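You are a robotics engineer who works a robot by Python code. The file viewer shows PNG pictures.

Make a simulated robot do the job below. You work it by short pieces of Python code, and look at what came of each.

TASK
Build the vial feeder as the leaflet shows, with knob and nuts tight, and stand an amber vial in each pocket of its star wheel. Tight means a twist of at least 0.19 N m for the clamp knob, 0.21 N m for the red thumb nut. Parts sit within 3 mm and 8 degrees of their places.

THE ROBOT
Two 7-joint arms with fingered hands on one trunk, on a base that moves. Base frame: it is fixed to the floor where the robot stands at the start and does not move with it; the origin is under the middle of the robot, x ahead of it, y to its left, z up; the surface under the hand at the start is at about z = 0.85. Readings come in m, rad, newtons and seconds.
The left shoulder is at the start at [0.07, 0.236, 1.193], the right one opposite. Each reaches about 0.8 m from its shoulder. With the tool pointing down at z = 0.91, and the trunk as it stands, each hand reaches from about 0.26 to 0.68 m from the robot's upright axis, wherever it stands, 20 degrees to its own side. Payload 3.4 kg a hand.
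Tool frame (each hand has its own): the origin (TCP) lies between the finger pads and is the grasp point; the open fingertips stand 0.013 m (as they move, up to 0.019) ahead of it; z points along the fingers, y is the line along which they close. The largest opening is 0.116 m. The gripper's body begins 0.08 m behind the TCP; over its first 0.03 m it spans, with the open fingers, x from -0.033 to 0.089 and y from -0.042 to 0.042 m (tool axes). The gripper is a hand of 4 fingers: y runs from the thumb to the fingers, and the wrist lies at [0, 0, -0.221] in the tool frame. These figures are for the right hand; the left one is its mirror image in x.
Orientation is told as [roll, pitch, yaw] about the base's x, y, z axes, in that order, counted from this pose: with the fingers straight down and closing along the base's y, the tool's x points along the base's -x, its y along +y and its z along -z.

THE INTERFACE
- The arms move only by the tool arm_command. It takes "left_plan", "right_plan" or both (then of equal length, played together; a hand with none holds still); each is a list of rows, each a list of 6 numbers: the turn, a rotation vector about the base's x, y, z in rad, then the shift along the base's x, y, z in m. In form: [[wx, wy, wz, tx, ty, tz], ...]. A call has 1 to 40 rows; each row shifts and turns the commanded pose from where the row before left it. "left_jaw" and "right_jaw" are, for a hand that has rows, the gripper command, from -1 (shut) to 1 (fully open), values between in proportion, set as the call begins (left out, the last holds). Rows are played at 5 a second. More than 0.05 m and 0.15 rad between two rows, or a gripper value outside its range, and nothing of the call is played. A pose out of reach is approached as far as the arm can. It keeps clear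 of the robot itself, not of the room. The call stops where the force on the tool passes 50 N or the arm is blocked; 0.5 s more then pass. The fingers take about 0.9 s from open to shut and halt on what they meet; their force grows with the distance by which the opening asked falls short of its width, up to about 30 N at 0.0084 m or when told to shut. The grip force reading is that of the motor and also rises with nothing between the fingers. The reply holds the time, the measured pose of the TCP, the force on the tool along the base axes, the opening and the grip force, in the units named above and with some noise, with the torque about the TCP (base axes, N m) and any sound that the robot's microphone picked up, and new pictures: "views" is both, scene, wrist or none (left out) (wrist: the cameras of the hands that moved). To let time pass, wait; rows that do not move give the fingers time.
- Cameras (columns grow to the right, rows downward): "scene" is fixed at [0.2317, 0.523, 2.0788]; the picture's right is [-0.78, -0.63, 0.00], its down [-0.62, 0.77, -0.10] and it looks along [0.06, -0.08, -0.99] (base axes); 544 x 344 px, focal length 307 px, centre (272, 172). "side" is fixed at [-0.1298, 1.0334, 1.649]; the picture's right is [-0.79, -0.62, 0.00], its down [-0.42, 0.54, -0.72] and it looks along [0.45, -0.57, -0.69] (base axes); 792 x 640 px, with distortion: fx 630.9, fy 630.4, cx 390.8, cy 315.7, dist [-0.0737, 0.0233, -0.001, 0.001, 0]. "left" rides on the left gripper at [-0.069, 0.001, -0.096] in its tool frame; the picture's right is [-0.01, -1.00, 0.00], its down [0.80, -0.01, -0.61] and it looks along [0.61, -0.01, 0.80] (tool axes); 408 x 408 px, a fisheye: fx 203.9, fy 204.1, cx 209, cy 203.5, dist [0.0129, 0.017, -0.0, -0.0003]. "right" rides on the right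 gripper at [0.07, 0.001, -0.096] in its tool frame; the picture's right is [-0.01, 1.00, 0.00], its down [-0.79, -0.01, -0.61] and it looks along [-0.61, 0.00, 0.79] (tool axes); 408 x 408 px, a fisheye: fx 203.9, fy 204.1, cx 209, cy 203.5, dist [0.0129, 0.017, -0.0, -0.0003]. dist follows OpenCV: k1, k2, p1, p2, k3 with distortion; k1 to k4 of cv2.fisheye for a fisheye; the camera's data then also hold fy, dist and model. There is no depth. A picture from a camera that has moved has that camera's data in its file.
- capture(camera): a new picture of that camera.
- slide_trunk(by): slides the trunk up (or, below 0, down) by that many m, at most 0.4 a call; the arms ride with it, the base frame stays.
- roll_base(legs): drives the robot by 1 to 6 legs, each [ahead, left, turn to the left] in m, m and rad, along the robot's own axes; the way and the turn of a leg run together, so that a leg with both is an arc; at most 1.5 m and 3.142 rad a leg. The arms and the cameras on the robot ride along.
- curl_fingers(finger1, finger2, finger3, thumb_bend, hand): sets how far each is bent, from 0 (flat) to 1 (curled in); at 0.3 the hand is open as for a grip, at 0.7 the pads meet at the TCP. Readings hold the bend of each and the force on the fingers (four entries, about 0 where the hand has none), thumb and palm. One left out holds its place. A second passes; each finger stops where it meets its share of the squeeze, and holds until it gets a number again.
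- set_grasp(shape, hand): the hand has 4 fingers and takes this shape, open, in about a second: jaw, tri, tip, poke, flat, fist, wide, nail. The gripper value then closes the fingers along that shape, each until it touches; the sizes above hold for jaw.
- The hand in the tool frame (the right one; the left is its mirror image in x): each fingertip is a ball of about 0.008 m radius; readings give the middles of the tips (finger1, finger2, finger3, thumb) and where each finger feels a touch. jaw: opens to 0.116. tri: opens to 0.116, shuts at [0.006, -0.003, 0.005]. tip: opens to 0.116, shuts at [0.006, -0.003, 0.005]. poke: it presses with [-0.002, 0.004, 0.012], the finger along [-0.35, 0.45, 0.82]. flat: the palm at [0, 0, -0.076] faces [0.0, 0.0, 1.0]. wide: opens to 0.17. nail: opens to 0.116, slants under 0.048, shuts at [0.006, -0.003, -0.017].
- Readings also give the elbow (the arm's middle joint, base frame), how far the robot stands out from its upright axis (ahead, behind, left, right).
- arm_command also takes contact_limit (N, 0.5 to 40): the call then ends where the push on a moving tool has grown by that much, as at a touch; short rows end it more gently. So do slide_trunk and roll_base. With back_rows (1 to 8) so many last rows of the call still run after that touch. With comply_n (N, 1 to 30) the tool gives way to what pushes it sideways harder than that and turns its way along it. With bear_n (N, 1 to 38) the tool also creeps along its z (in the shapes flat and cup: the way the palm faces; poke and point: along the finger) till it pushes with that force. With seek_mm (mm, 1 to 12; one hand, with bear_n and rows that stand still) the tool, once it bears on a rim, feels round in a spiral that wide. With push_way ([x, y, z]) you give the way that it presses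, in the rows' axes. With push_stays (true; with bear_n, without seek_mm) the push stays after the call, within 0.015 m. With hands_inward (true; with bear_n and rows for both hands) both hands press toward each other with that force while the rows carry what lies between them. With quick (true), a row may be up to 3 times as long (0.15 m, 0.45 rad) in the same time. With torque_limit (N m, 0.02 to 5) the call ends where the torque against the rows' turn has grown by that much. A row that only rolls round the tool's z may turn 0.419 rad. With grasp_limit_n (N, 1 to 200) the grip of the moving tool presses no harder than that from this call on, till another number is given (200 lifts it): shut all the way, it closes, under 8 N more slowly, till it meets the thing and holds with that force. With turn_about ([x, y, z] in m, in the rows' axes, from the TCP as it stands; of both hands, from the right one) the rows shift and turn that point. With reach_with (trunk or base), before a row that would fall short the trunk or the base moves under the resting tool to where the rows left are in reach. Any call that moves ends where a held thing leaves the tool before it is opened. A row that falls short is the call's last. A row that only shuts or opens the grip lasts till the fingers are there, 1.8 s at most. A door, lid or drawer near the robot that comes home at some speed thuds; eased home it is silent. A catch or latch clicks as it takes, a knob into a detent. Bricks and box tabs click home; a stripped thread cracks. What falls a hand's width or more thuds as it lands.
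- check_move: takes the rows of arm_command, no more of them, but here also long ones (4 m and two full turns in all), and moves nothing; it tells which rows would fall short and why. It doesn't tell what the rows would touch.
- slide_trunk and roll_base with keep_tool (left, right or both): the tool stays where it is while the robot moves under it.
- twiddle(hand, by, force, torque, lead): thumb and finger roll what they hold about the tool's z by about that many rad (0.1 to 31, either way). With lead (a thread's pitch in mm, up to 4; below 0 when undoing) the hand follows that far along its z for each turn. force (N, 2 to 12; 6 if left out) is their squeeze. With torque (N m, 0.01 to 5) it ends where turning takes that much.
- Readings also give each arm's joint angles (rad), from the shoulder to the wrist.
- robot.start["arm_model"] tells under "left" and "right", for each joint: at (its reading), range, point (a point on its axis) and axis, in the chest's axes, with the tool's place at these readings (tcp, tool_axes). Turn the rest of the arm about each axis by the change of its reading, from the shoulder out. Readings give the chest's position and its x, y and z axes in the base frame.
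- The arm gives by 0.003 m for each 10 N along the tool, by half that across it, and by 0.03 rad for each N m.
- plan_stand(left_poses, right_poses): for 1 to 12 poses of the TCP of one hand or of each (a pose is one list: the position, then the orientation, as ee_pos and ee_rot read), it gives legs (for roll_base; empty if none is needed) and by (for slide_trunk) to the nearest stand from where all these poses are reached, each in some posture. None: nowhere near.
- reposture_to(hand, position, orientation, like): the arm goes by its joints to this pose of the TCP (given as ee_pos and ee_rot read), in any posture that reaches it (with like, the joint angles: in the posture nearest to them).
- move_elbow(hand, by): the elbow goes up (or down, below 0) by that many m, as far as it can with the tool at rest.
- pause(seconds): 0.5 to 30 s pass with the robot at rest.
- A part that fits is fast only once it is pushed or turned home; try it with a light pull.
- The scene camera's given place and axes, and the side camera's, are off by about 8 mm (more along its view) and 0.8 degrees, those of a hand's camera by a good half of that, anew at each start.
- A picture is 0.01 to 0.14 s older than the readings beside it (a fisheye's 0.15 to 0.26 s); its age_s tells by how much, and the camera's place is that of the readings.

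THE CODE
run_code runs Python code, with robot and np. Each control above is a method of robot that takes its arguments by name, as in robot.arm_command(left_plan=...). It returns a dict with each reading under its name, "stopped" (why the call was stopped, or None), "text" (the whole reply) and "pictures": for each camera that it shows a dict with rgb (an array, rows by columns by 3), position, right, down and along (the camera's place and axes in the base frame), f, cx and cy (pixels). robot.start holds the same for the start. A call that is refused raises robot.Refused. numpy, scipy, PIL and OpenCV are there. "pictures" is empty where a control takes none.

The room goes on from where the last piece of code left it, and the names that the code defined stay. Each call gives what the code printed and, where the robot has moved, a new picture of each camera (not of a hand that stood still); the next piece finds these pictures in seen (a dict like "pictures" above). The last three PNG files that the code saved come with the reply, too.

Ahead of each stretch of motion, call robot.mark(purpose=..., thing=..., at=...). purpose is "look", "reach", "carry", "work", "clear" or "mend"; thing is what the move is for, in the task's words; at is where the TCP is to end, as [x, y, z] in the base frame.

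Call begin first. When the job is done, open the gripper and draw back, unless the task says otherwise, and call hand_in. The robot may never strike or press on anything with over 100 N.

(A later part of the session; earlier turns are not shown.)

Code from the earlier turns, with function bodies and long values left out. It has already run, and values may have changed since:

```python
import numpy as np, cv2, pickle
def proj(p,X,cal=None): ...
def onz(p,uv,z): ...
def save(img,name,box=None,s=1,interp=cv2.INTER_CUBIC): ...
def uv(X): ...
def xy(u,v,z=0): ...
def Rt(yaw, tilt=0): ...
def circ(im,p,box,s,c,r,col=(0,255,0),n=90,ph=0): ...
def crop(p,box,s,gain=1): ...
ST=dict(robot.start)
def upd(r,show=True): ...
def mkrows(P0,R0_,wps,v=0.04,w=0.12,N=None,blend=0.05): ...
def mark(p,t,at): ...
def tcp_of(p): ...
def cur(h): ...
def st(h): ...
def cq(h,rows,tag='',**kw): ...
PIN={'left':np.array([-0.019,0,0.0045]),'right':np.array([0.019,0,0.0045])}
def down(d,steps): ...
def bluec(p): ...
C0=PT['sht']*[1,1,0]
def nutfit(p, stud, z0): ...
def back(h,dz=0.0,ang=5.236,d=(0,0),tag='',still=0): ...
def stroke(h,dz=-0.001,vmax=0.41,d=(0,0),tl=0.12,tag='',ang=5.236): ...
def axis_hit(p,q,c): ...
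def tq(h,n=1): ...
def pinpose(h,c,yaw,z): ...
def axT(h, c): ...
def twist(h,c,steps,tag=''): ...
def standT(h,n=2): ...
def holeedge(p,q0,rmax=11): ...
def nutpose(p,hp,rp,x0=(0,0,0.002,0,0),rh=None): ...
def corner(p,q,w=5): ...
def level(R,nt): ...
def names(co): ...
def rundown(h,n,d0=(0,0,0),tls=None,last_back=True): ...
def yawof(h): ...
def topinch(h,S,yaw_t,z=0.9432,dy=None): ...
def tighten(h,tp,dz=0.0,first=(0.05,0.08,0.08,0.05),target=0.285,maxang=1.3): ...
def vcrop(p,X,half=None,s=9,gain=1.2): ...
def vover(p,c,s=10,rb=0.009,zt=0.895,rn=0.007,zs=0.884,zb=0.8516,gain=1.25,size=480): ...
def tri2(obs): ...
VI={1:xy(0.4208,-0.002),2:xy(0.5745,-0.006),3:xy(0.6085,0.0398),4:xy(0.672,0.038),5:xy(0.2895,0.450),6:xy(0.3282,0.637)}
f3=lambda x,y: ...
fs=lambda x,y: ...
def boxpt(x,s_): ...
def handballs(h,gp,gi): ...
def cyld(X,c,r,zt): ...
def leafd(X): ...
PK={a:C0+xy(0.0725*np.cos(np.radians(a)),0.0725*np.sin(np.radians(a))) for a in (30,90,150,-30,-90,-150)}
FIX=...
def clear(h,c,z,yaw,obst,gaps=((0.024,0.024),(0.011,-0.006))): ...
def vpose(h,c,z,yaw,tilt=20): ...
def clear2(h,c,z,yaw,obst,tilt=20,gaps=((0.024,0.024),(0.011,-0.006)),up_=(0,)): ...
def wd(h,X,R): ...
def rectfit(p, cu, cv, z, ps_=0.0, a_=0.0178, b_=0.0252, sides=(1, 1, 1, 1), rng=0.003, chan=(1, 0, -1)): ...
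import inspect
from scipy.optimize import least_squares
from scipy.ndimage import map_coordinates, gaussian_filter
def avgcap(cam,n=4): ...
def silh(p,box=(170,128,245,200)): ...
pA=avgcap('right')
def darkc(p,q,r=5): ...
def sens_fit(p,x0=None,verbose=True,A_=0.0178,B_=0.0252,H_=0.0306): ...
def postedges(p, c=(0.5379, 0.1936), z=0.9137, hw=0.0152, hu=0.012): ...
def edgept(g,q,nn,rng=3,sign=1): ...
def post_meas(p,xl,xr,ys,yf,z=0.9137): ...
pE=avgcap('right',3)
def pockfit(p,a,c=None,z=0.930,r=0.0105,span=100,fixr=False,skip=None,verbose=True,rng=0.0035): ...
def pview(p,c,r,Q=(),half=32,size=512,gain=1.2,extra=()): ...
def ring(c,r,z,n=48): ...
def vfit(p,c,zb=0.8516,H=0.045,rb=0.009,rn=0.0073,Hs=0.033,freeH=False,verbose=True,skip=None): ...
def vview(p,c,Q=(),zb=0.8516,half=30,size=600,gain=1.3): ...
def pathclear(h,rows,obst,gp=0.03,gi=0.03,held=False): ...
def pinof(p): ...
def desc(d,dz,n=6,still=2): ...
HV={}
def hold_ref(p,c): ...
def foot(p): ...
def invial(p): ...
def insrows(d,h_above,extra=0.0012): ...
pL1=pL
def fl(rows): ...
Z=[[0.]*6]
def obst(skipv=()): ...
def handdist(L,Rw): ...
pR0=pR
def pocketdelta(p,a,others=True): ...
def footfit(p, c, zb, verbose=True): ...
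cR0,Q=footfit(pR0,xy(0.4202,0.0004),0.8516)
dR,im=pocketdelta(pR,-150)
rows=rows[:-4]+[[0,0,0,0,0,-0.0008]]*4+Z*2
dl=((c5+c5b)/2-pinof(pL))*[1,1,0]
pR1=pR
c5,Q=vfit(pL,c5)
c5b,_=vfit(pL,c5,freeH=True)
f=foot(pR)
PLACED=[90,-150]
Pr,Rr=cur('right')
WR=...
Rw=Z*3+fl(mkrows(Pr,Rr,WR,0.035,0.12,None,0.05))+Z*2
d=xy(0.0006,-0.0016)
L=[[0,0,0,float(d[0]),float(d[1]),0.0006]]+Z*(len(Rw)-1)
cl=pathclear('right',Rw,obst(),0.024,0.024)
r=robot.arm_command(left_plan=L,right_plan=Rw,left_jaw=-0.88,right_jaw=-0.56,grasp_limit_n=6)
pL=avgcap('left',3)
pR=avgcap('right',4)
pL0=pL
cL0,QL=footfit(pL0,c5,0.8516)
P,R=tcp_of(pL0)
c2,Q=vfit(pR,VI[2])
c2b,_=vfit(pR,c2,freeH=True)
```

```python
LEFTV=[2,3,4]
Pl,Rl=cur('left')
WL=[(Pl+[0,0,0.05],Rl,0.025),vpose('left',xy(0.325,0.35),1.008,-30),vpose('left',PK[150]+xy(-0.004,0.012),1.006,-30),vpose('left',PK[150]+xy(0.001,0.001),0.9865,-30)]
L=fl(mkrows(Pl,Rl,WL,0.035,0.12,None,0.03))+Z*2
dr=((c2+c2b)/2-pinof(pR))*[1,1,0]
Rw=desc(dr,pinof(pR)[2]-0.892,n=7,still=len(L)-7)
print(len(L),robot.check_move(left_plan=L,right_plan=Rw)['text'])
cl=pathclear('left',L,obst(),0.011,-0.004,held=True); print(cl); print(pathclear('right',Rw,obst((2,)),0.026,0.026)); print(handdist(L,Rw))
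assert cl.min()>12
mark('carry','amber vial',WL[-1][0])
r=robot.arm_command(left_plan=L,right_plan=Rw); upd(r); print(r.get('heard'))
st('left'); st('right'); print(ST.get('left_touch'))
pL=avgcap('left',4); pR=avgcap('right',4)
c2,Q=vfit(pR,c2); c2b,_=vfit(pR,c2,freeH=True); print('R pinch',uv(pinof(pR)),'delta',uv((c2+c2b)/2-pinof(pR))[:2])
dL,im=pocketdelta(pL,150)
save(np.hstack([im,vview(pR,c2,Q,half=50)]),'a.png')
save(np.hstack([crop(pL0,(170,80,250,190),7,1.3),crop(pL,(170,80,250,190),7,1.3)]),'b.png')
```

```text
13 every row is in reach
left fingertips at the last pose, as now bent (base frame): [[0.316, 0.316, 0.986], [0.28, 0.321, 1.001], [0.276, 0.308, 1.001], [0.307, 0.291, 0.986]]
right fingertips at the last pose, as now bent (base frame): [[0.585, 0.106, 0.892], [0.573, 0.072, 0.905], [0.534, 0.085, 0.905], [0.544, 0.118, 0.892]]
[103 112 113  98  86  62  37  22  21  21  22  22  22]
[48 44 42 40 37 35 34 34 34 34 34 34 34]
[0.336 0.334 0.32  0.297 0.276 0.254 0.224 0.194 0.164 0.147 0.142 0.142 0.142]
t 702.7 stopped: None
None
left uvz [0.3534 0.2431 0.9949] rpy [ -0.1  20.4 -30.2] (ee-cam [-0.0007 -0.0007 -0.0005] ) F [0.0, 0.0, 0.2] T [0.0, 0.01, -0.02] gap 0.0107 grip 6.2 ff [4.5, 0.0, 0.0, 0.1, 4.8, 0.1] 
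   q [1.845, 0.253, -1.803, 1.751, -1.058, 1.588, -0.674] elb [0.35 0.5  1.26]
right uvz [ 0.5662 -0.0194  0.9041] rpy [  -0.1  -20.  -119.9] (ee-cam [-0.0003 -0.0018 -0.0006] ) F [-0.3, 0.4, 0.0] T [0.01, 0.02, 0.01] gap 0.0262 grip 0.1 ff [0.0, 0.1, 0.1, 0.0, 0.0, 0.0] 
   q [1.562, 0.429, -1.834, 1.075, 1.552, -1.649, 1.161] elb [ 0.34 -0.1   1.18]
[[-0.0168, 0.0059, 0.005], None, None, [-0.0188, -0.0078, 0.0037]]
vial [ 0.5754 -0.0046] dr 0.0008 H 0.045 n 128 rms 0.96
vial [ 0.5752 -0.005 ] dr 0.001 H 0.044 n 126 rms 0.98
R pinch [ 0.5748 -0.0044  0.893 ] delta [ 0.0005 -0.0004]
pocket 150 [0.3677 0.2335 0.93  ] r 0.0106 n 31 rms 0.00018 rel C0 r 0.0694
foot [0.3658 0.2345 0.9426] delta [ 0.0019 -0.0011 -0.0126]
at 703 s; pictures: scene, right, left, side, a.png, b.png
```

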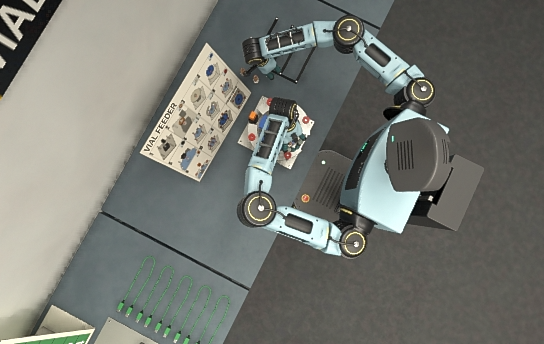

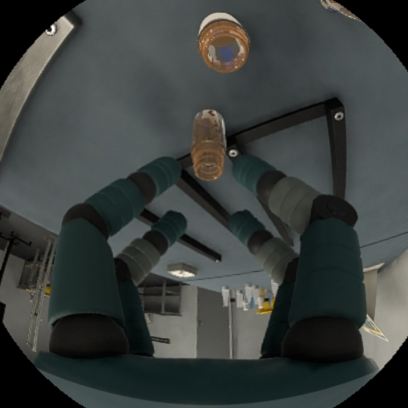

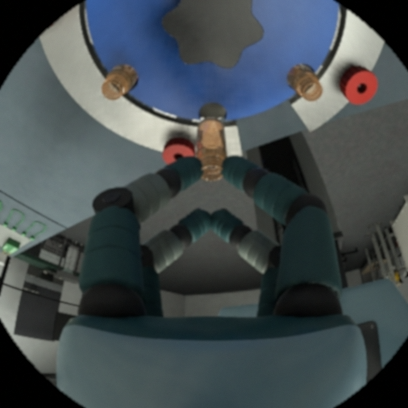

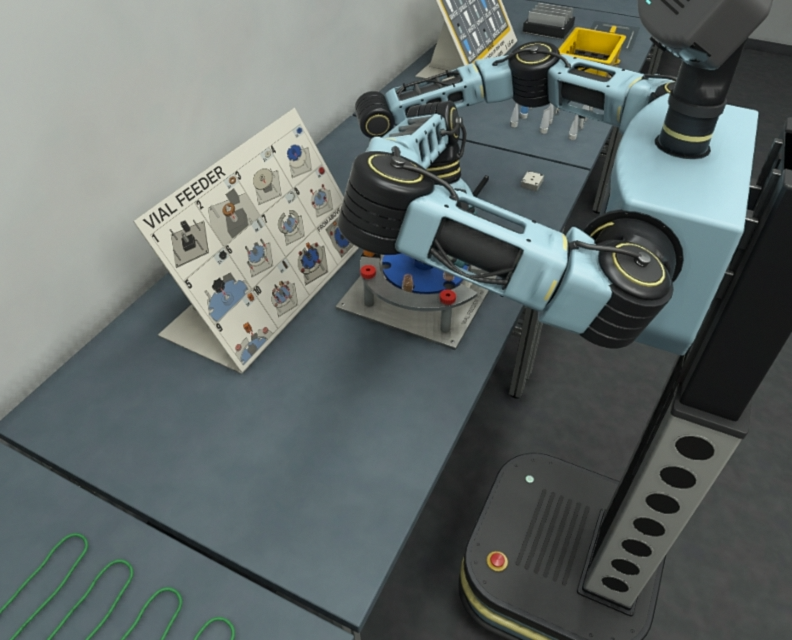

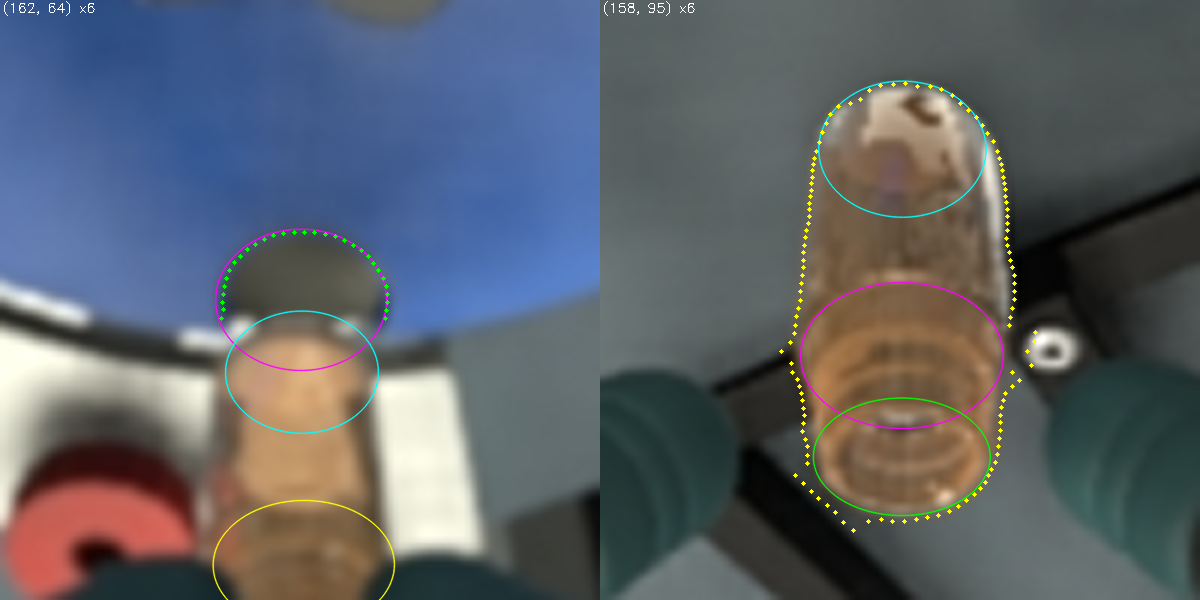

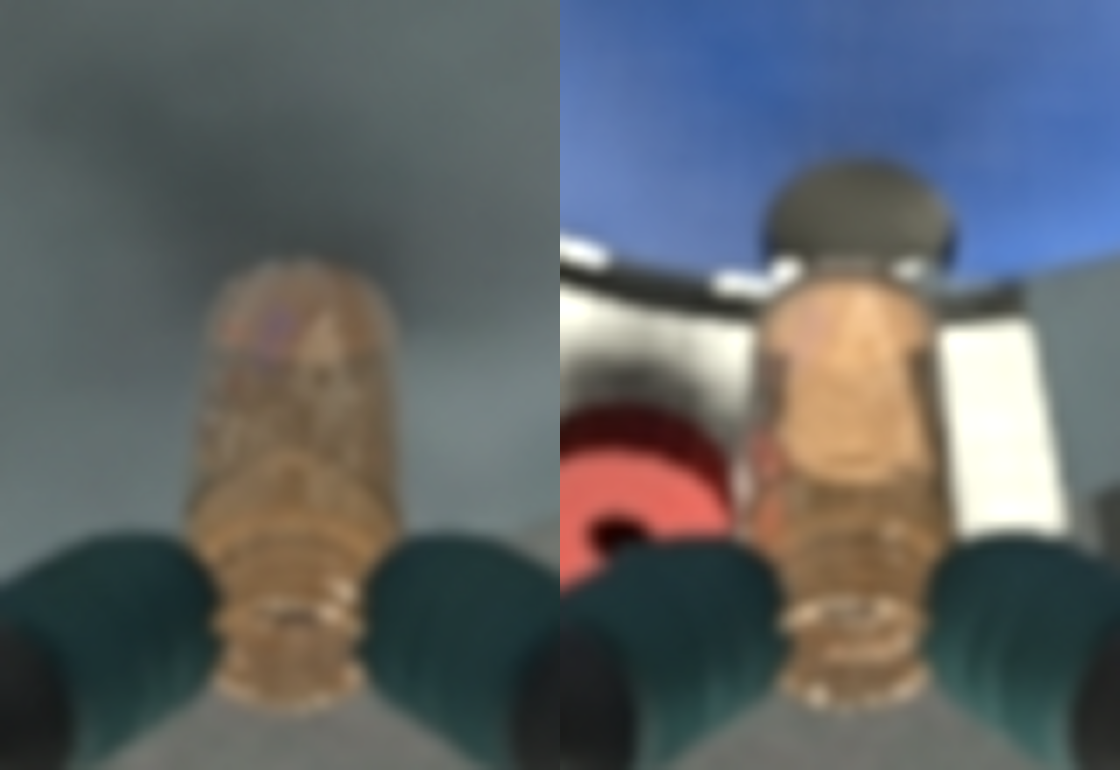

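```python
HV['left'][1]=0.0002
dL,im=pocketdelta(pL,150)
def insr(d):
    rows=insrows(d,-d[2],extra=0.0032); return rows[:-4]+[[0,0,0,0,0,-0.0008]]*4+Z*2
L=insr(dL); d=xy(0.0006,-0.0004)
Rw=[[0,0,0,float(d[0]),float(d[1]),-0.0007]]+Z*(len(L)-1)
mark('carry','amber vial',tcp_of(pL)[0]+np.sum(L,0)[3:])
r=robot.arm_command(left_plan=L,right_plan=Rw,right_jaw=-0.88,grasp_limit_n=6,contact_limit=2.5); upd(r); print(r.get('left_mean force'),r.get('heard'))
st('left'); st('right'); print(ST.get('left_touch'),ST.get('right_touch'))
pL=avgcap('left',3); pR=avgcap('right',4); pR0=pR
print('foot',uv(foot(pL)))
cR0,Q=footfit(pR0,c2,0.8516); P,R=tcp_of(pR0); HV['right']=R.T@(cR0+[0,0,0.8516]-P); print('R foot in tool',HV['right'].round(4))
save(np.hstack([crop(pL,(160,95,260,195),6,1.3),vview(pR0,cR0,Q,half=50)]),'a.png')
```

```text
pocket 150 [0.3677 0.2335 0.93  ] r 0.0106 n 31 rms 0.00018 rel C0 r 0.0694
foot [0.3664 0.2356 0.9426] delta [ 0.0013 -0.0022 -0.0126]
t 705.1 stopped: stopped in row 10 (left hand): the force on the tool changed by as much as was asked; the commanded pose now lies on the row's line, as far along as the tool got
None None
left uvz [0.3535 0.2405 0.9738] rpy [ -0.1  20.3 -30.2] (ee-cam [ 0.0004 -0.0008 -0.0006] ) F [-0.6, -0.6, 0.2] T [0.0, -0.02, 0.03] gap 0.0104 grip 6.2 ff [4.3, 0.0, 0.0, 0.0, 4.0, 0.0] 
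   q [1.803, 0.237, -1.829, 1.74, -1.1, 1.553, -0.675] elb [0.35 0.49 1.24]
right uvz [ 0.5665 -0.0193  0.9012] rpy [  -0.2  -19.9 -119.9] (ee-cam [0.002  0.0006 0.0009] ) F [0.1, -0.2, -0.2] T [0.03, 0.03, 0.01] gap 0.0105 grip 6.3 ff [5.0, 0.0, 0.0, 0.1, 5.0, 0.0] 
   q [1.56, 0.424, -1.834, 1.066, 1.552, -1.649, 1.159] elb [ 0.34 -0.1   1.18]
[[-0.0181, 0.0039, 0.0051], None, None, [-0.0154, -0.0076, 0.0051]] [[0.0194, 0.0058, 0.0032], None, None, [0.0189, -0.0063, 0.0042]]
foot [0.3666 0.2331 0.9215]
vial [ 0.5756 -0.0044] dr 0.0008 H 0.045 n 77 rms 0.54
R foot in tool [0.0332 0.0006 0.0407]
at 705 s; pictures: scene, right, left, side, a.png
```

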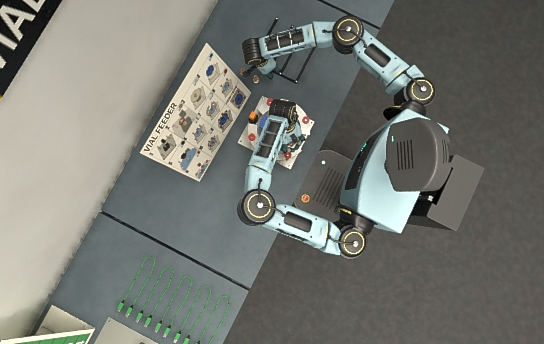

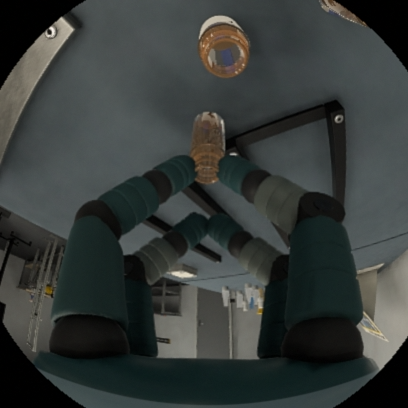

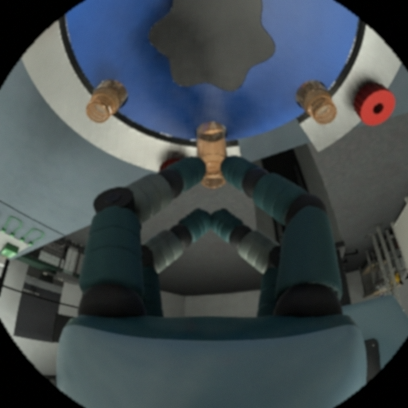

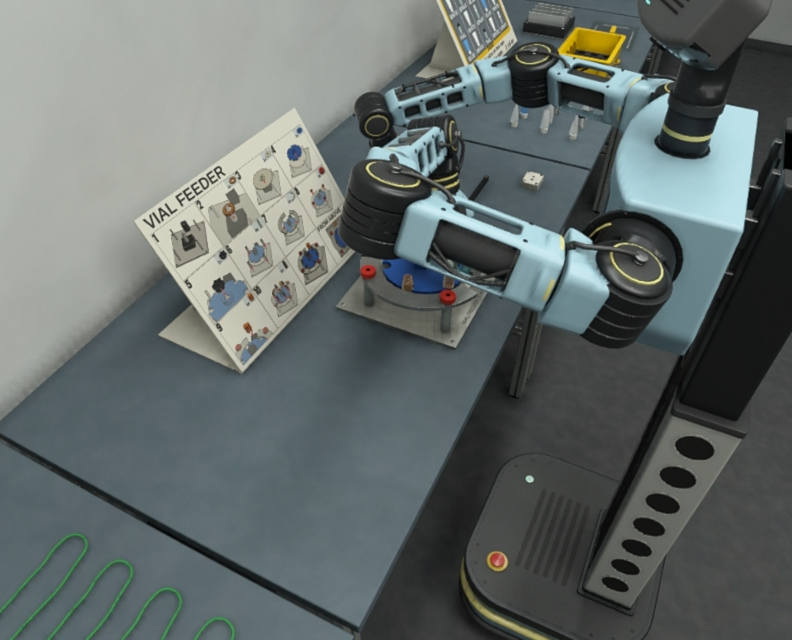

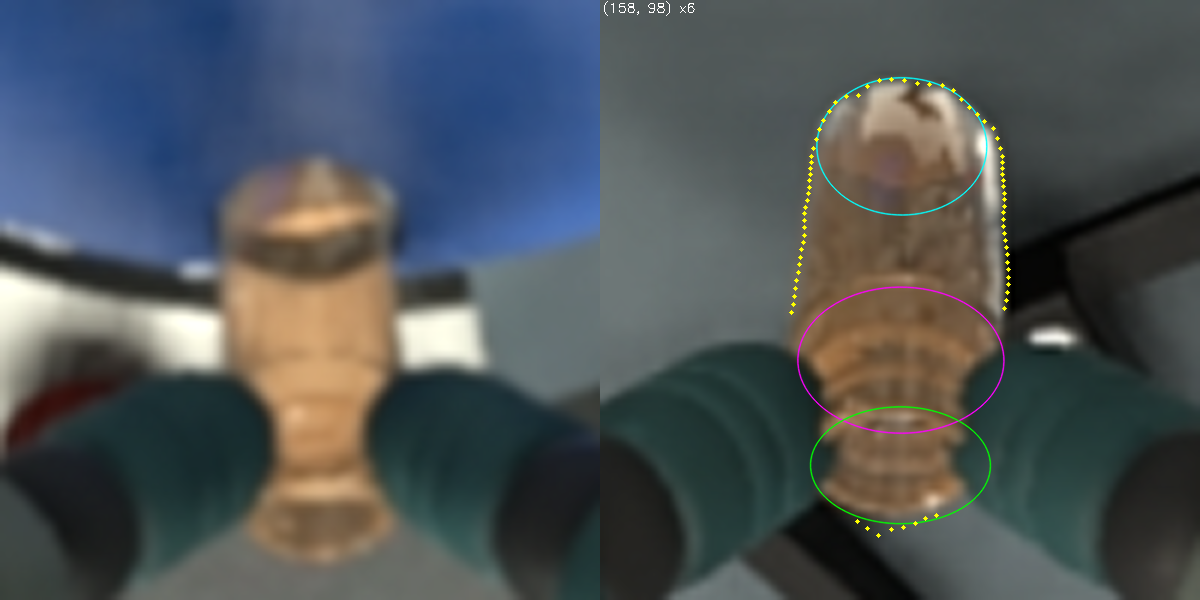

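```python
pL=avgcap('left',8); pLs=pL
# pose of the wheel in this view, from its rim and from the earlier hover view
def wheelfit(p,z=0.930,r=0.078,angs=None,verbose=True):
    im=p['rgb'].astype(float); g=gaussian_filter(im[...,2]-0.8*im[...,0],0.5); c=C0*[1,1,0]+[0,0,z]; Q=[]
    for it in range(3):
        A=[];B=[];Q=[]
        for t in angs:
            if min(abs((t-a+180)%360-180) for a in PK)<16: continue
            n=xy(np.cos(np.radians(t)),np.sin(np.radians(t))); s=np.linspace(-0.004,0.004,81); q=proj(p,c+np.outer(r+s,n))
            if q.min()<3 or q.max()>404 or np.hypot(*(q[40]-[209,203.5]))>215: continue
            v=map_coordinates(g,[q[:,1],q[:,0]],order=3); d=-np.gradient(v)
            if v[:8].mean()<35 or v[:8].mean()-v[-8:].mean()<20: continue
            w=np.clip(d-0.6*d.max(),0,None); ss=(w*s).sum()/w.sum(); A.append([n[0],n[1],1]); B.append(ss); Q.append(proj(p,c+(r+ss)*n)[0])
        A=np.array(A);B=np.array(B); o=least_squares(lambda d:(A@d-B)*1e3,np.zeros(3),loss='soft_l1',f_scale=0.2,x_scale=1e-3); c=c+[o.x[0],o.x[1],0]; r+=o.x[2]
    if verbose: print('wheel',uv(c).round(4),'r',round(r,4),'n',len(A),'rms',o.fun.std().round(2))
    return c,r,Q
cw,rw,Q=wheelfit(pL,angs=np.arange(0,360,3))
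pk=cw+PK[150]-C0*[1,1,0]; print('pocket',uv(pk)); f=foot(pL); print('model foot',uv(f))
box=(170,100,255,195); im=crop(pL,box,10,1.3); im2=im.copy()
circ(im2,pL,box,10,pk,0.0106,(255,0,255)); circ(im2,pL,box,10,cw,rw,(255,255,0),n=720)
for q in Q: cv2.circle(im2,(int((q[0]+0.5-box[0])*10),int((q[1]+0.5-box[1])*10)),2,(0,255,0),-1)
save(np.hstack([im,im2]),'a.png')
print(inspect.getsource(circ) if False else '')
ps=avgcap('side',4); save(crop(ps,(385,245,475,315),10,1.4),'b.png')
ps=avgcap('scene',4); save(crop(ps,(265,115,325,175),14,1.2),'c.png')
```

```text
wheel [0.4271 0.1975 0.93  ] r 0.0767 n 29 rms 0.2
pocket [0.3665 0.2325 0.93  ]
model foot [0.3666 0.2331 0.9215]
at 705 s; pictures: a.png, b.png, c.png
```

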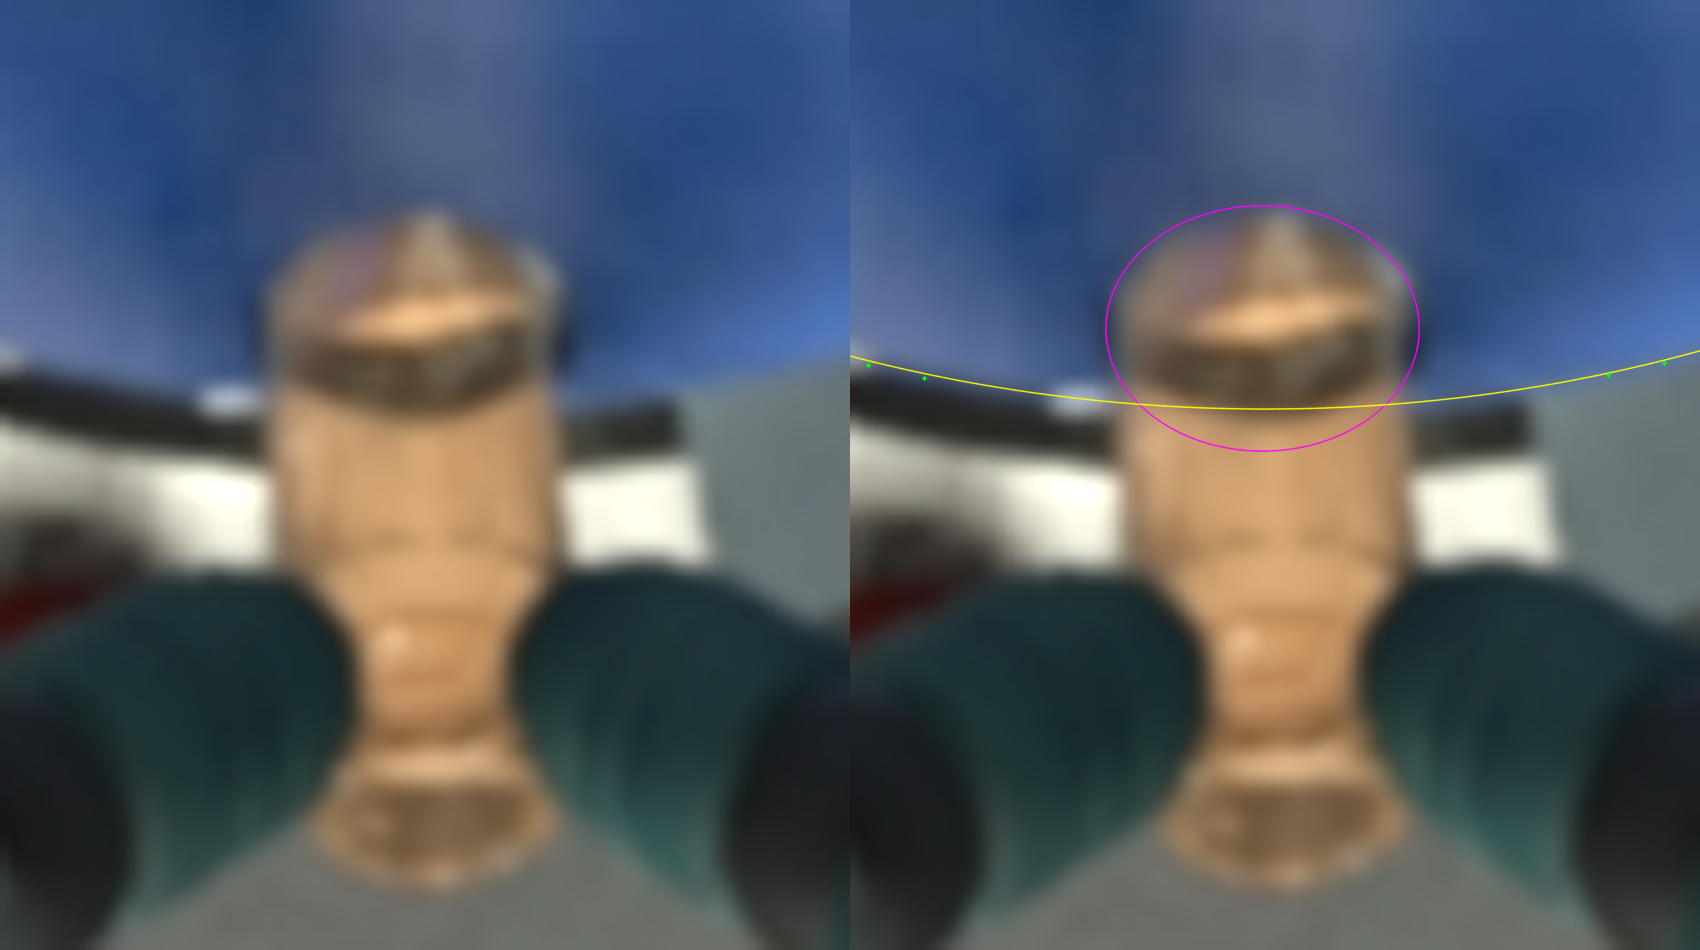

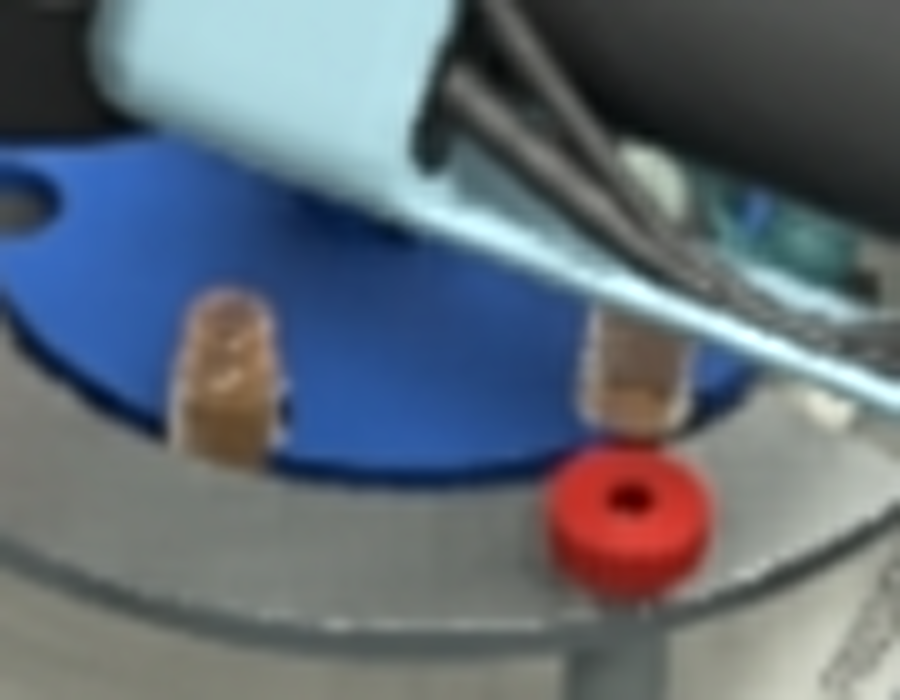

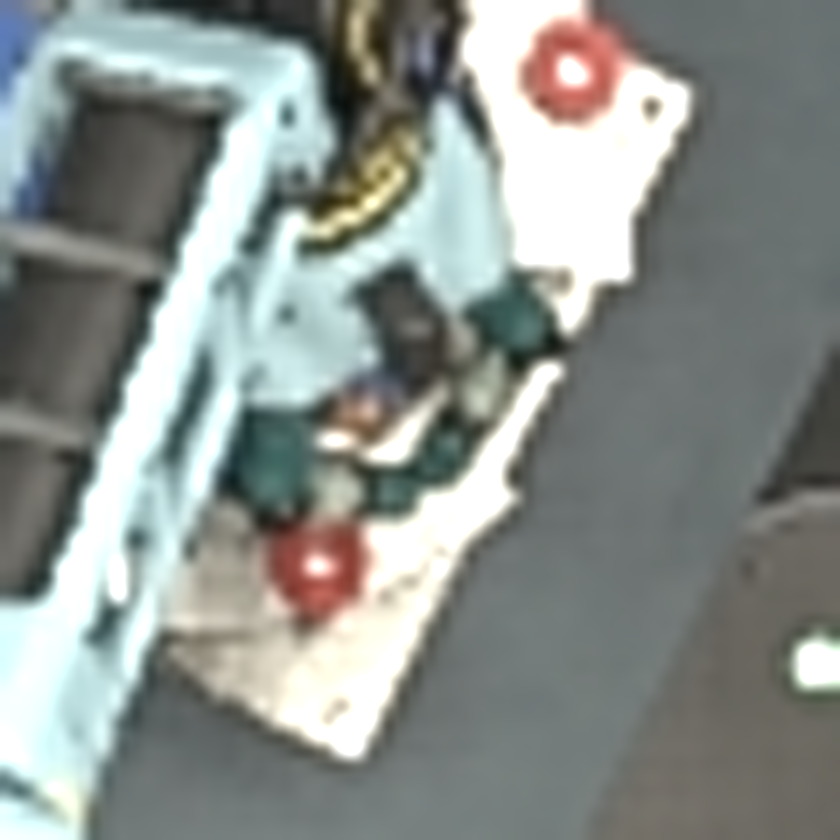

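```python
r=robot.capture(camera='left'); print(r.keys()); print(r['text'][:600])
P,R=tcp_of(pL); dcam=xy(np.cos(np.radians(-30.2)),np.sin(np.radians(-30.2)))
def along(X): return (X-pk)@dcam
for z in (0.930,0.928,0.926):
    Xn=np.ravel(onz(pL,np.array([211.2,121.0-1.8]),z)); Xc=np.ravel(onz(pL,np.array([210.9,131.2]),z)); print(z,'near edge',along(Xn).round(4),'-> centre',(along(Xn)-0.009).round(4),'ellipse centre',along(Xc).round(4))
    F=Xn-0.009*dcam
    for tilt in (0,2,4,6,8,10):
        t=np.radians(tilt); ax=np.cos(t)*np.array([0,0,1.])-np.sin(t)*dcam; out=-np.cos(t)*dcam-np.sin(t)*np.array([0,0,1.])
        Fc=Xn+0.009*out; lip=Fc+0.045*ax+0.0073*out; pin=P+R@PIN['left']; h=(pin-Fc)@ax; off=(pin-Fc)@out
        print('  tilt',tilt,'lip px',proj(pL,lip)[0].round(1),'pinch height',round(h,4),'pinch off axis (outward +)',round(off,4))
print('ref: lip px in pL0',proj(pL0,cL0+[0,0,0.8966]-0.0073*dcam)[0], 'pin z',(P+R@PIN['left'])[2])
```

```text
dict_keys(['stopped', 'text', 'taken', 'pictures'])
taken
0.93 near edge 0.0117 -> centre 0.0027 ellipse centre 0.0019
  tilt 0 lip px [211.1 190.7] pinch height 0.033 pinch off axis (outward +) 0.0017
  tilt 2 lip px [211.1 191.5] pinch height 0.0333 pinch off axis (outward +) 0.0005
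  tilt 4 lip px [211.1 192.2] pinch height 0.0336 pinch off axis (outward +) -0.0006
  tilt 6 lip px [211.  192.7] pinch height 0.0339 pinch off axis (outward +) -0.0018
  tilt 8 lip px [211.  193.2] pinch height 0.0341 pinch off axis (outward +) -0.003
  tilt 10 lip px [211.  193.5] pinch height 0.0343 pinch off axis (outward +) -0.0042
0.928 near edge 0.0103 -> centre 0.0013 ellipse centre 0.0004
  tilt 0 lip px [211.1 189.2] pinch height 0.035 pinch off axis (outward +) 0.0004
  tilt 2 lip px [211.1 190. ] pinch height 0.0353 pinch off axis (outward +) -0.0009
  tilt 4 lip px [211.1 190.7] pinch height 0.0355 pinch off axis (outward +) -0.0021
  tilt 6 lip px [211.  191.3] pinch height 0.0357 pinch off axis (outward +) -0.0033
  tilt 8 lip px [211.  191.8] pinch height 0.0359 pinch off axis (outward +) -0.0046
  tilt 10 lip px [211.  192.1] pinch height 0.036 pinch off axis (outward +) -0.0059
0.926 near edge 0.009 -> centre 0.0 ellipse centre -0.0011
  tilt 0 lip px [211.1 187.8] pinch height 0.037 pinch off axis (outward +) -0.001
  tilt 2 lip px [211.1 188.6] pinch height 0.0372 pinch off axis (outward +) -0.0023
  tilt 4 lip px [211.1 189.3] pinch height 0.0374 pinch off axis (outward +) -0.0036
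  tilt 6 lip px [211.1 189.9] pinch height 0.0376 pinch off axis (outward +) -0.0049
  tilt 8 lip px [211.  190.4] pinch height 0.0377 pinch off axis (outward +) -0.0062
  tilt 10 lip px [211.  190.8] pinch height 0.0378 pinch off axis (outward +) -0.0075
ref: lip px in pL0 [212.5785 181.867 ] pin z 0.9629551865492914
at 705 s; pictures: none, as the robot has not moved
```

```python
for nm,p in (('pA',pA),('pE',pE),('pR1',pR1),('pL1',pL1),('now',pL)):
    print(nm,end=' '); wheelfit(p,angs=np.arange(0,360,2))
print(ST['left_ee_pos'],uv(np.array(ST['left_ee_pos'])),uv(tcp_of(pL)[0]))
# red nut B as a second reference
q=darkc(pL,(378,108),7); X=np.ravel(onz(pL,q,0.9415)); print('nut B',uv(X))
```

```text
pA wheel [0.4276 0.1946 0.93  ] r 0.0761 n 44 rms 0.04
pE wheel [0.4295 0.1962 0.93  ] r 0.0759 n 31 rms 0.05
pR1 wheel [0.4281 0.1983 0.93  ] r 0.0762 n 44 rms 0.17
pL1 wheel [0.4291 0.1964 0.93  ] r 0.0749 n 46 rms 0.12
now wheel [0.4271 0.1975 0.93  ] r 0.0767 n 47 rms 0.21
[0.2974, 0.307, 0.9732] [0.3539 0.2397 0.9732] [0.3535 0.2405 0.9738]
nut B [0.3497 0.1213 0.9415]
at 705 s; pictures: none, as the robot has not moved
```

```python
print([round(1e3*clear2('left',PK[150],z,-30,FIX+[(PK[a],0.009,0.95) for a in PLACED],20),1) for z in (0.9455,0.9415,0.940)])
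d=-0.0004*dcam
mark('carry','amber vial',tcp_of(pL)[0]+d+[0,0,-0.0215])
L=down(d,[0.001]*8)+Z*2
r=cq('left',L,'lower',contact_limit=2); print(r.get('left_mean force'),ST.get('left_touch'))
st('left')
pL2=avgcap('left',6)
save(np.hstack([crop(pLs,box,7,1.3),crop(pL2,box,7,1.3)]),'a.png')
```

```text
[np.float64(8.4), np.float64(4.4), np.float64(2.9)]
lower t 707.8 stop  z 0.9646 q7 -0.679 F [0.8, 0.2, 0.4] T [0.0, 0.0, -0.01] gap 0.0107 grip 3.1 ff [2.3, 0.0, 0.0, 0.0, 2.0, 0.0] 
[0.1, 0.19, -0.09] [[-0.0169, 0.0051, 0.0049], None, None, [-0.0161, -0.0061, 0.0054]]
left uvz [0.3562 0.2404 0.9662] rpy [ -0.   20.4 -30.2] (ee-cam [-0.0012 -0.0002 -0.0016] ) F [0.8, 0.2, 0.4] T [0.0, 0.0, -0.01] gap 0.0107 grip 3.1 ff [2.3, 0.0, 0.0, 0.0, 2.0, 0.0] 
   q [1.791, 0.236, -1.84, 1.737, -1.112, 1.543, -0.679] elb [0.36 0.49 1.24]
at 708 s; pictures: scene, left, side, a.png
```

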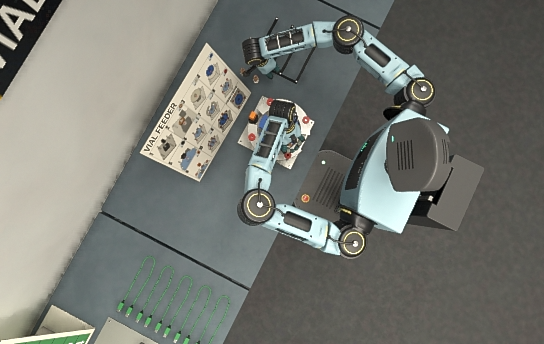

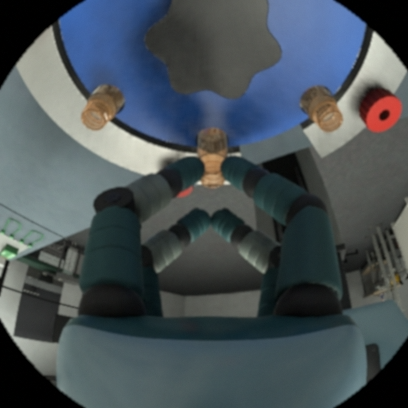

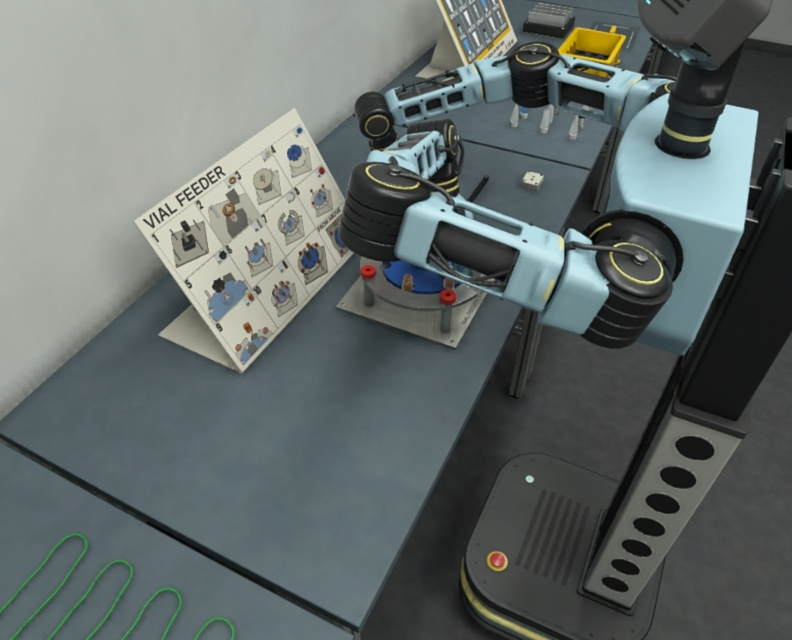

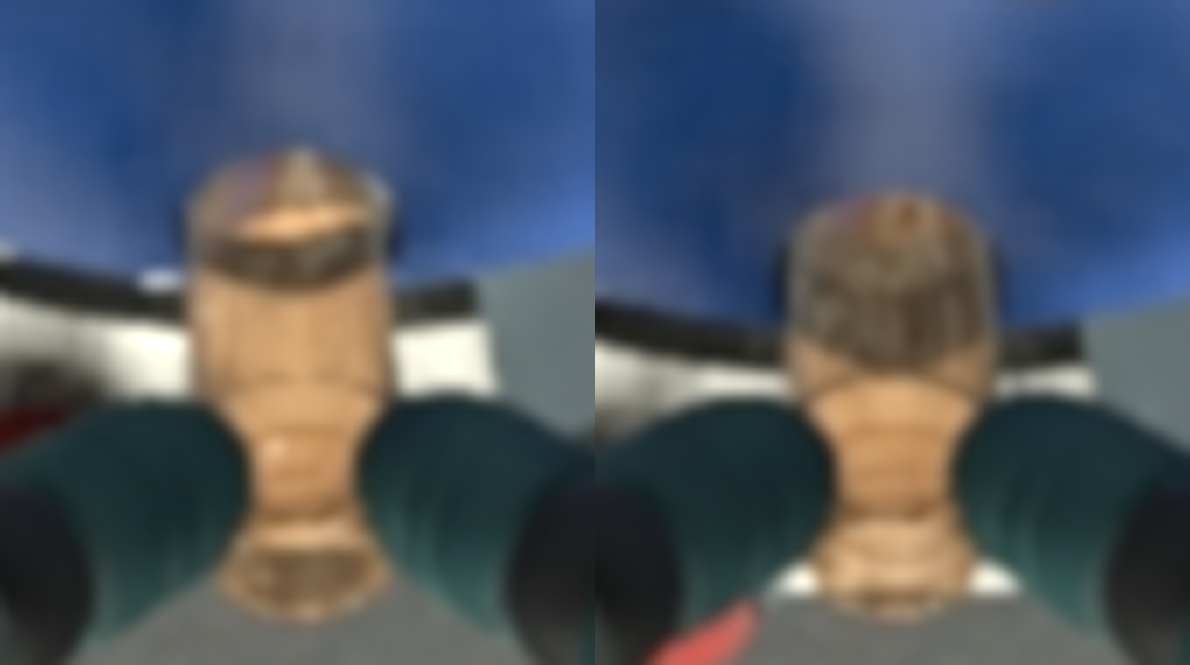

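```python
d=0.001*dcam
L=down(d,[0.0015]*5+[0.001]*6)+Z*2
r=cq('left',L,'lower',contact_limit=1.6); print(r.get('left_mean force'),ST.get('left_touch'))
st('left')
pL3=avgcap('left',6)
save(np.hstack([crop(pL2,box,7,1.3),crop(pL3,box,7,1.3)]),'a.png')
```

```text
lower t 710.8 stop stopped in row 12 (left hand): the force on the tool changed by as muc z 0.9543 q7 -0.679 F [0.1, 0.3, 1.2] T [0.0, -0.01, 0.0] gap 0.0104 grip 2.9 ff [2.6, 0.1, 0.1, 0.1, 2.3, 0.1] 
   {'stopped in row 12 (left hand)': "the force on the tool changed by as much as was asked; the commanded pose now lies on the row's line, as far along as the tool got"}
None [[-0.0172, 0.0053, 0.0047], None, None, [-0.0151, -0.0079, 0.0055]]
left uvz [0.3542 0.2396 0.9543] rpy [  0.   20.2 -30.2] (ee-cam [-0.     -0.0006 -0.    ] ) F [0.1, 0.3, 1.2] T [0.0, -0.01, 0.0] gap 0.0104 grip 2.9 ff [2.6, 0.1, 0.1, 0.1, 2.3, 0.1] 
   q [1.77, 0.227, -1.855, 1.733, -1.133, 1.524, -0.679] elb [0.36 0.49 1.24]
at 711 s; pictures: scene, left, side, a.png
```

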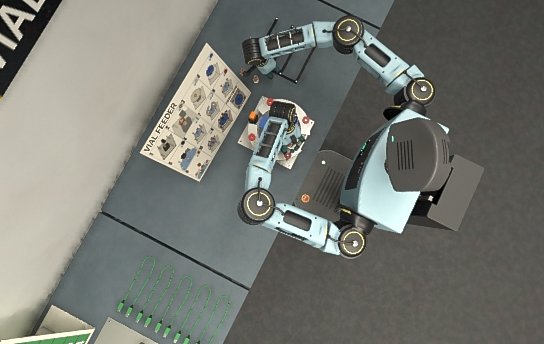

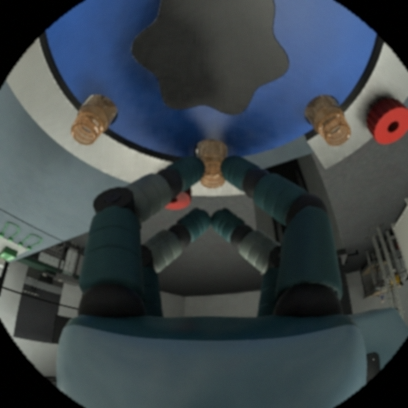

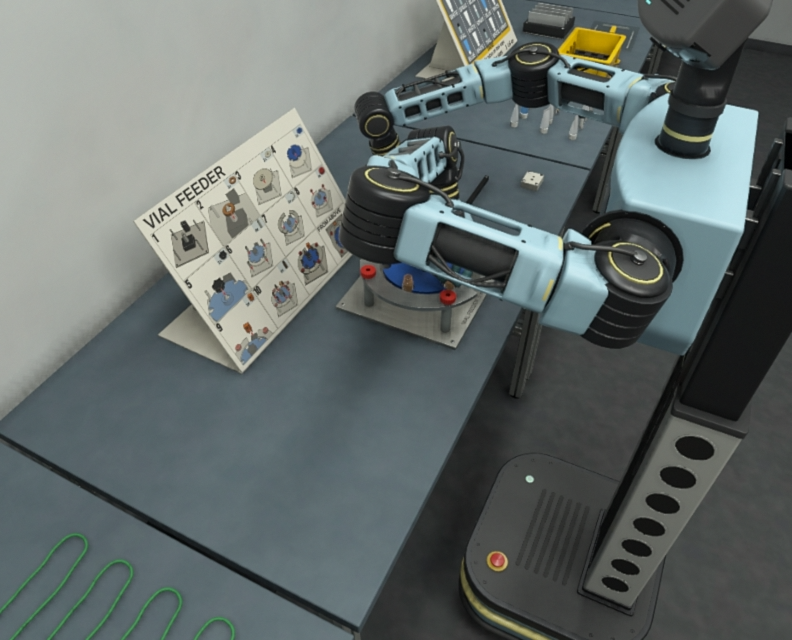

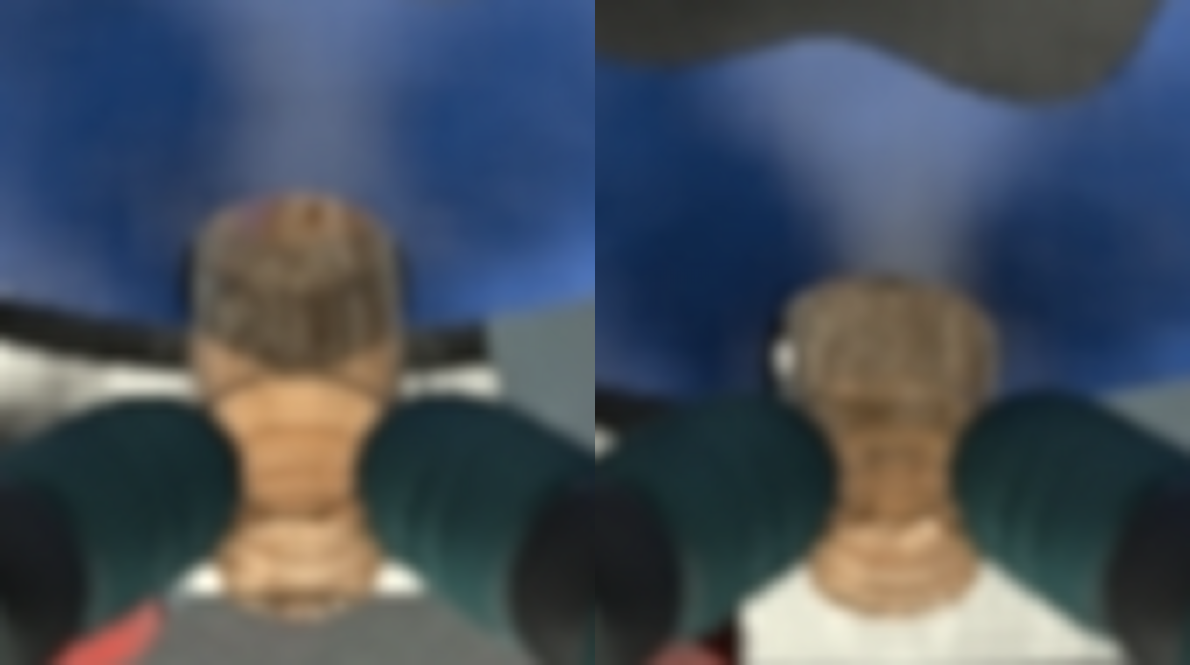

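```python
PLACED=[90,-150,150]; LEFTV=[3,4]
HV['right']=np.array([0.0336,0.0004,0.0415])
Pl,Rl=cur('left'); Pr,Rr=cur('right')
WL=[(Pl+[0,0,0.045],Rl,0.015),(xy(0.345,0.36,1.03),Rt(-30,12)),(xy(0.34,0.52,1.06),Rt(-30,0))]
WR=[(Pr+[0,0,0.07],Rr,0.03),vpose('right',xy(0.51,0.05),1.005,-113),vpose('right',PK[-90]+xy(0.012,-0.010),1.002,-105),vpose('right',PK[-90]+xy(0.001,0),0.979,-105)]
Lr=fl(mkrows(Pl,Rl,WL,0.035,0.12,None,0.05)); Rr_=fl(mkrows(Pr,Rr,WR,0.03,0.12,len(Lr)+2,0.04))
L=Z*4+Lr+Z*4; Rw=Z*4+Rr_+Z*2
print(len(L),len(Rw),robot.check_move(left_plan=L,right_plan=Rw)['text'])
cl=pathclear('left',L,obst(),0.024,0.024); cr=pathclear('right',Rw,obst(),0.011,-0.004,held=True); hd=handdist(L,Rw); print(cl,cr,hd,sep='\n')
assert cr.min()>10 and hd.min()>0.05 and cl[6:].min()>12
mark('carry','amber vial',WR[-1][0])
r=robot.arm_command(left_plan=L,right_plan=Rw,left_jaw=-0.58); upd(r); print(r.get('heard'))
st('left'); st('right'); print(ST.get('right_touch'))
pR=avgcap('right',5)
dR,im=pocketdelta(pR,-90); wheelfit(pR,angs=np.arange(0,360,2))
save(im,'a.png')
save(np.hstack([crop(pR0,(170,80,250,190),7,1.3),crop(pR,(170,80,250,190),7,1.3)]),'b.png')
ps=avgcap('side',4); save(crop(ps,(355,215,495,315),7,1.3),'c.png')
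```

```text
20 20 every row is in reach
left fingertips at the last pose, as now bent (base frame): [[0.248, 0.583, 1.055], [0.211, 0.591, 1.056], [0.206, 0.577, 1.057], [0.241, 0.56, 1.055]]
right fingertips at the last pose, as now bent (base frame): [[0.406, 0.211, 0.981], [0.399, 0.176, 0.995], [0.385, 0.177, 0.995], [0.381, 0.211, 0.981]]
[  3   3   3   3   3  23  37  54  64  83 108 136 165 194 215 222 222 222 222 222]
[35 35 35 35 35 35 36 45 58 73 62 48 38 33 36 43 38 36 36 36]
[0.127 0.127 0.127 0.127 0.128 0.13  0.152 0.173 0.186 0.199 0.212 0.225 0.239 0.249 0.253 0.241 0.229 0.226 0.226 0.226]
t 716.9 stopped: None
None
left uvz [0.3418 0.5203 1.0592] rpy [ -0.   -0.  -30.2] (ee-cam [-0.0014  0.0011 -0.0005] ) F [0.1, -0.7, 0.4] T [0.02, 0.03, 0.0] gap 0.0251 grip 0.0 ff [0.0, 0.0, 0.0, 0.0, 0.1, 0.0] 
   q [2.073, 1.515, -1.724, 2.361, -1.302, 1.792, -1.215] elb [0.13 0.73 1.21]
right uvz [0.4255 0.1138 0.9911] rpy [  -0.   -19.9 -105. ] (ee-cam [-0.0008 -0.0012 -0.0002] ) F [0.2, -0.9, 0.0] T [-0.01, 0.0, -0.01] gap 0.01 grip 5.8 ff [5.2, 0.0, 0.1, 0.1, 5.2, 0.1] 
   q [1.782, 0.419, -1.766, 1.784, 1.74, -1.772, 1.59] elb [ 0.34 -0.1   1.24]
[[0.0189, 0.0064, 0.0039], None, None, [0.0186, -0.0068, 0.0039]]
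pocket -90 [0.4286 0.1287 0.93  ] r 0.0106 n 28 rms 9e-05 rel C0 r 0.0691
pocket -30 [0.4896 0.1639 0.93  ] r 0.0106 n 31 rms 5e-05 rel C0 r 0.0709
   via -30 [0.4289 0.1289 0.93  ] dist 0.0703
foot [0.4304 0.1306 0.9406] delta [-0.0017 -0.0019 -0.0106]
wheel [0.4286 0.1988 0.93  ] r 0.0761 n 44 rms 0.09
at 717 s; pictures: scene, right, left, side, a.png, b.png, c.png
```

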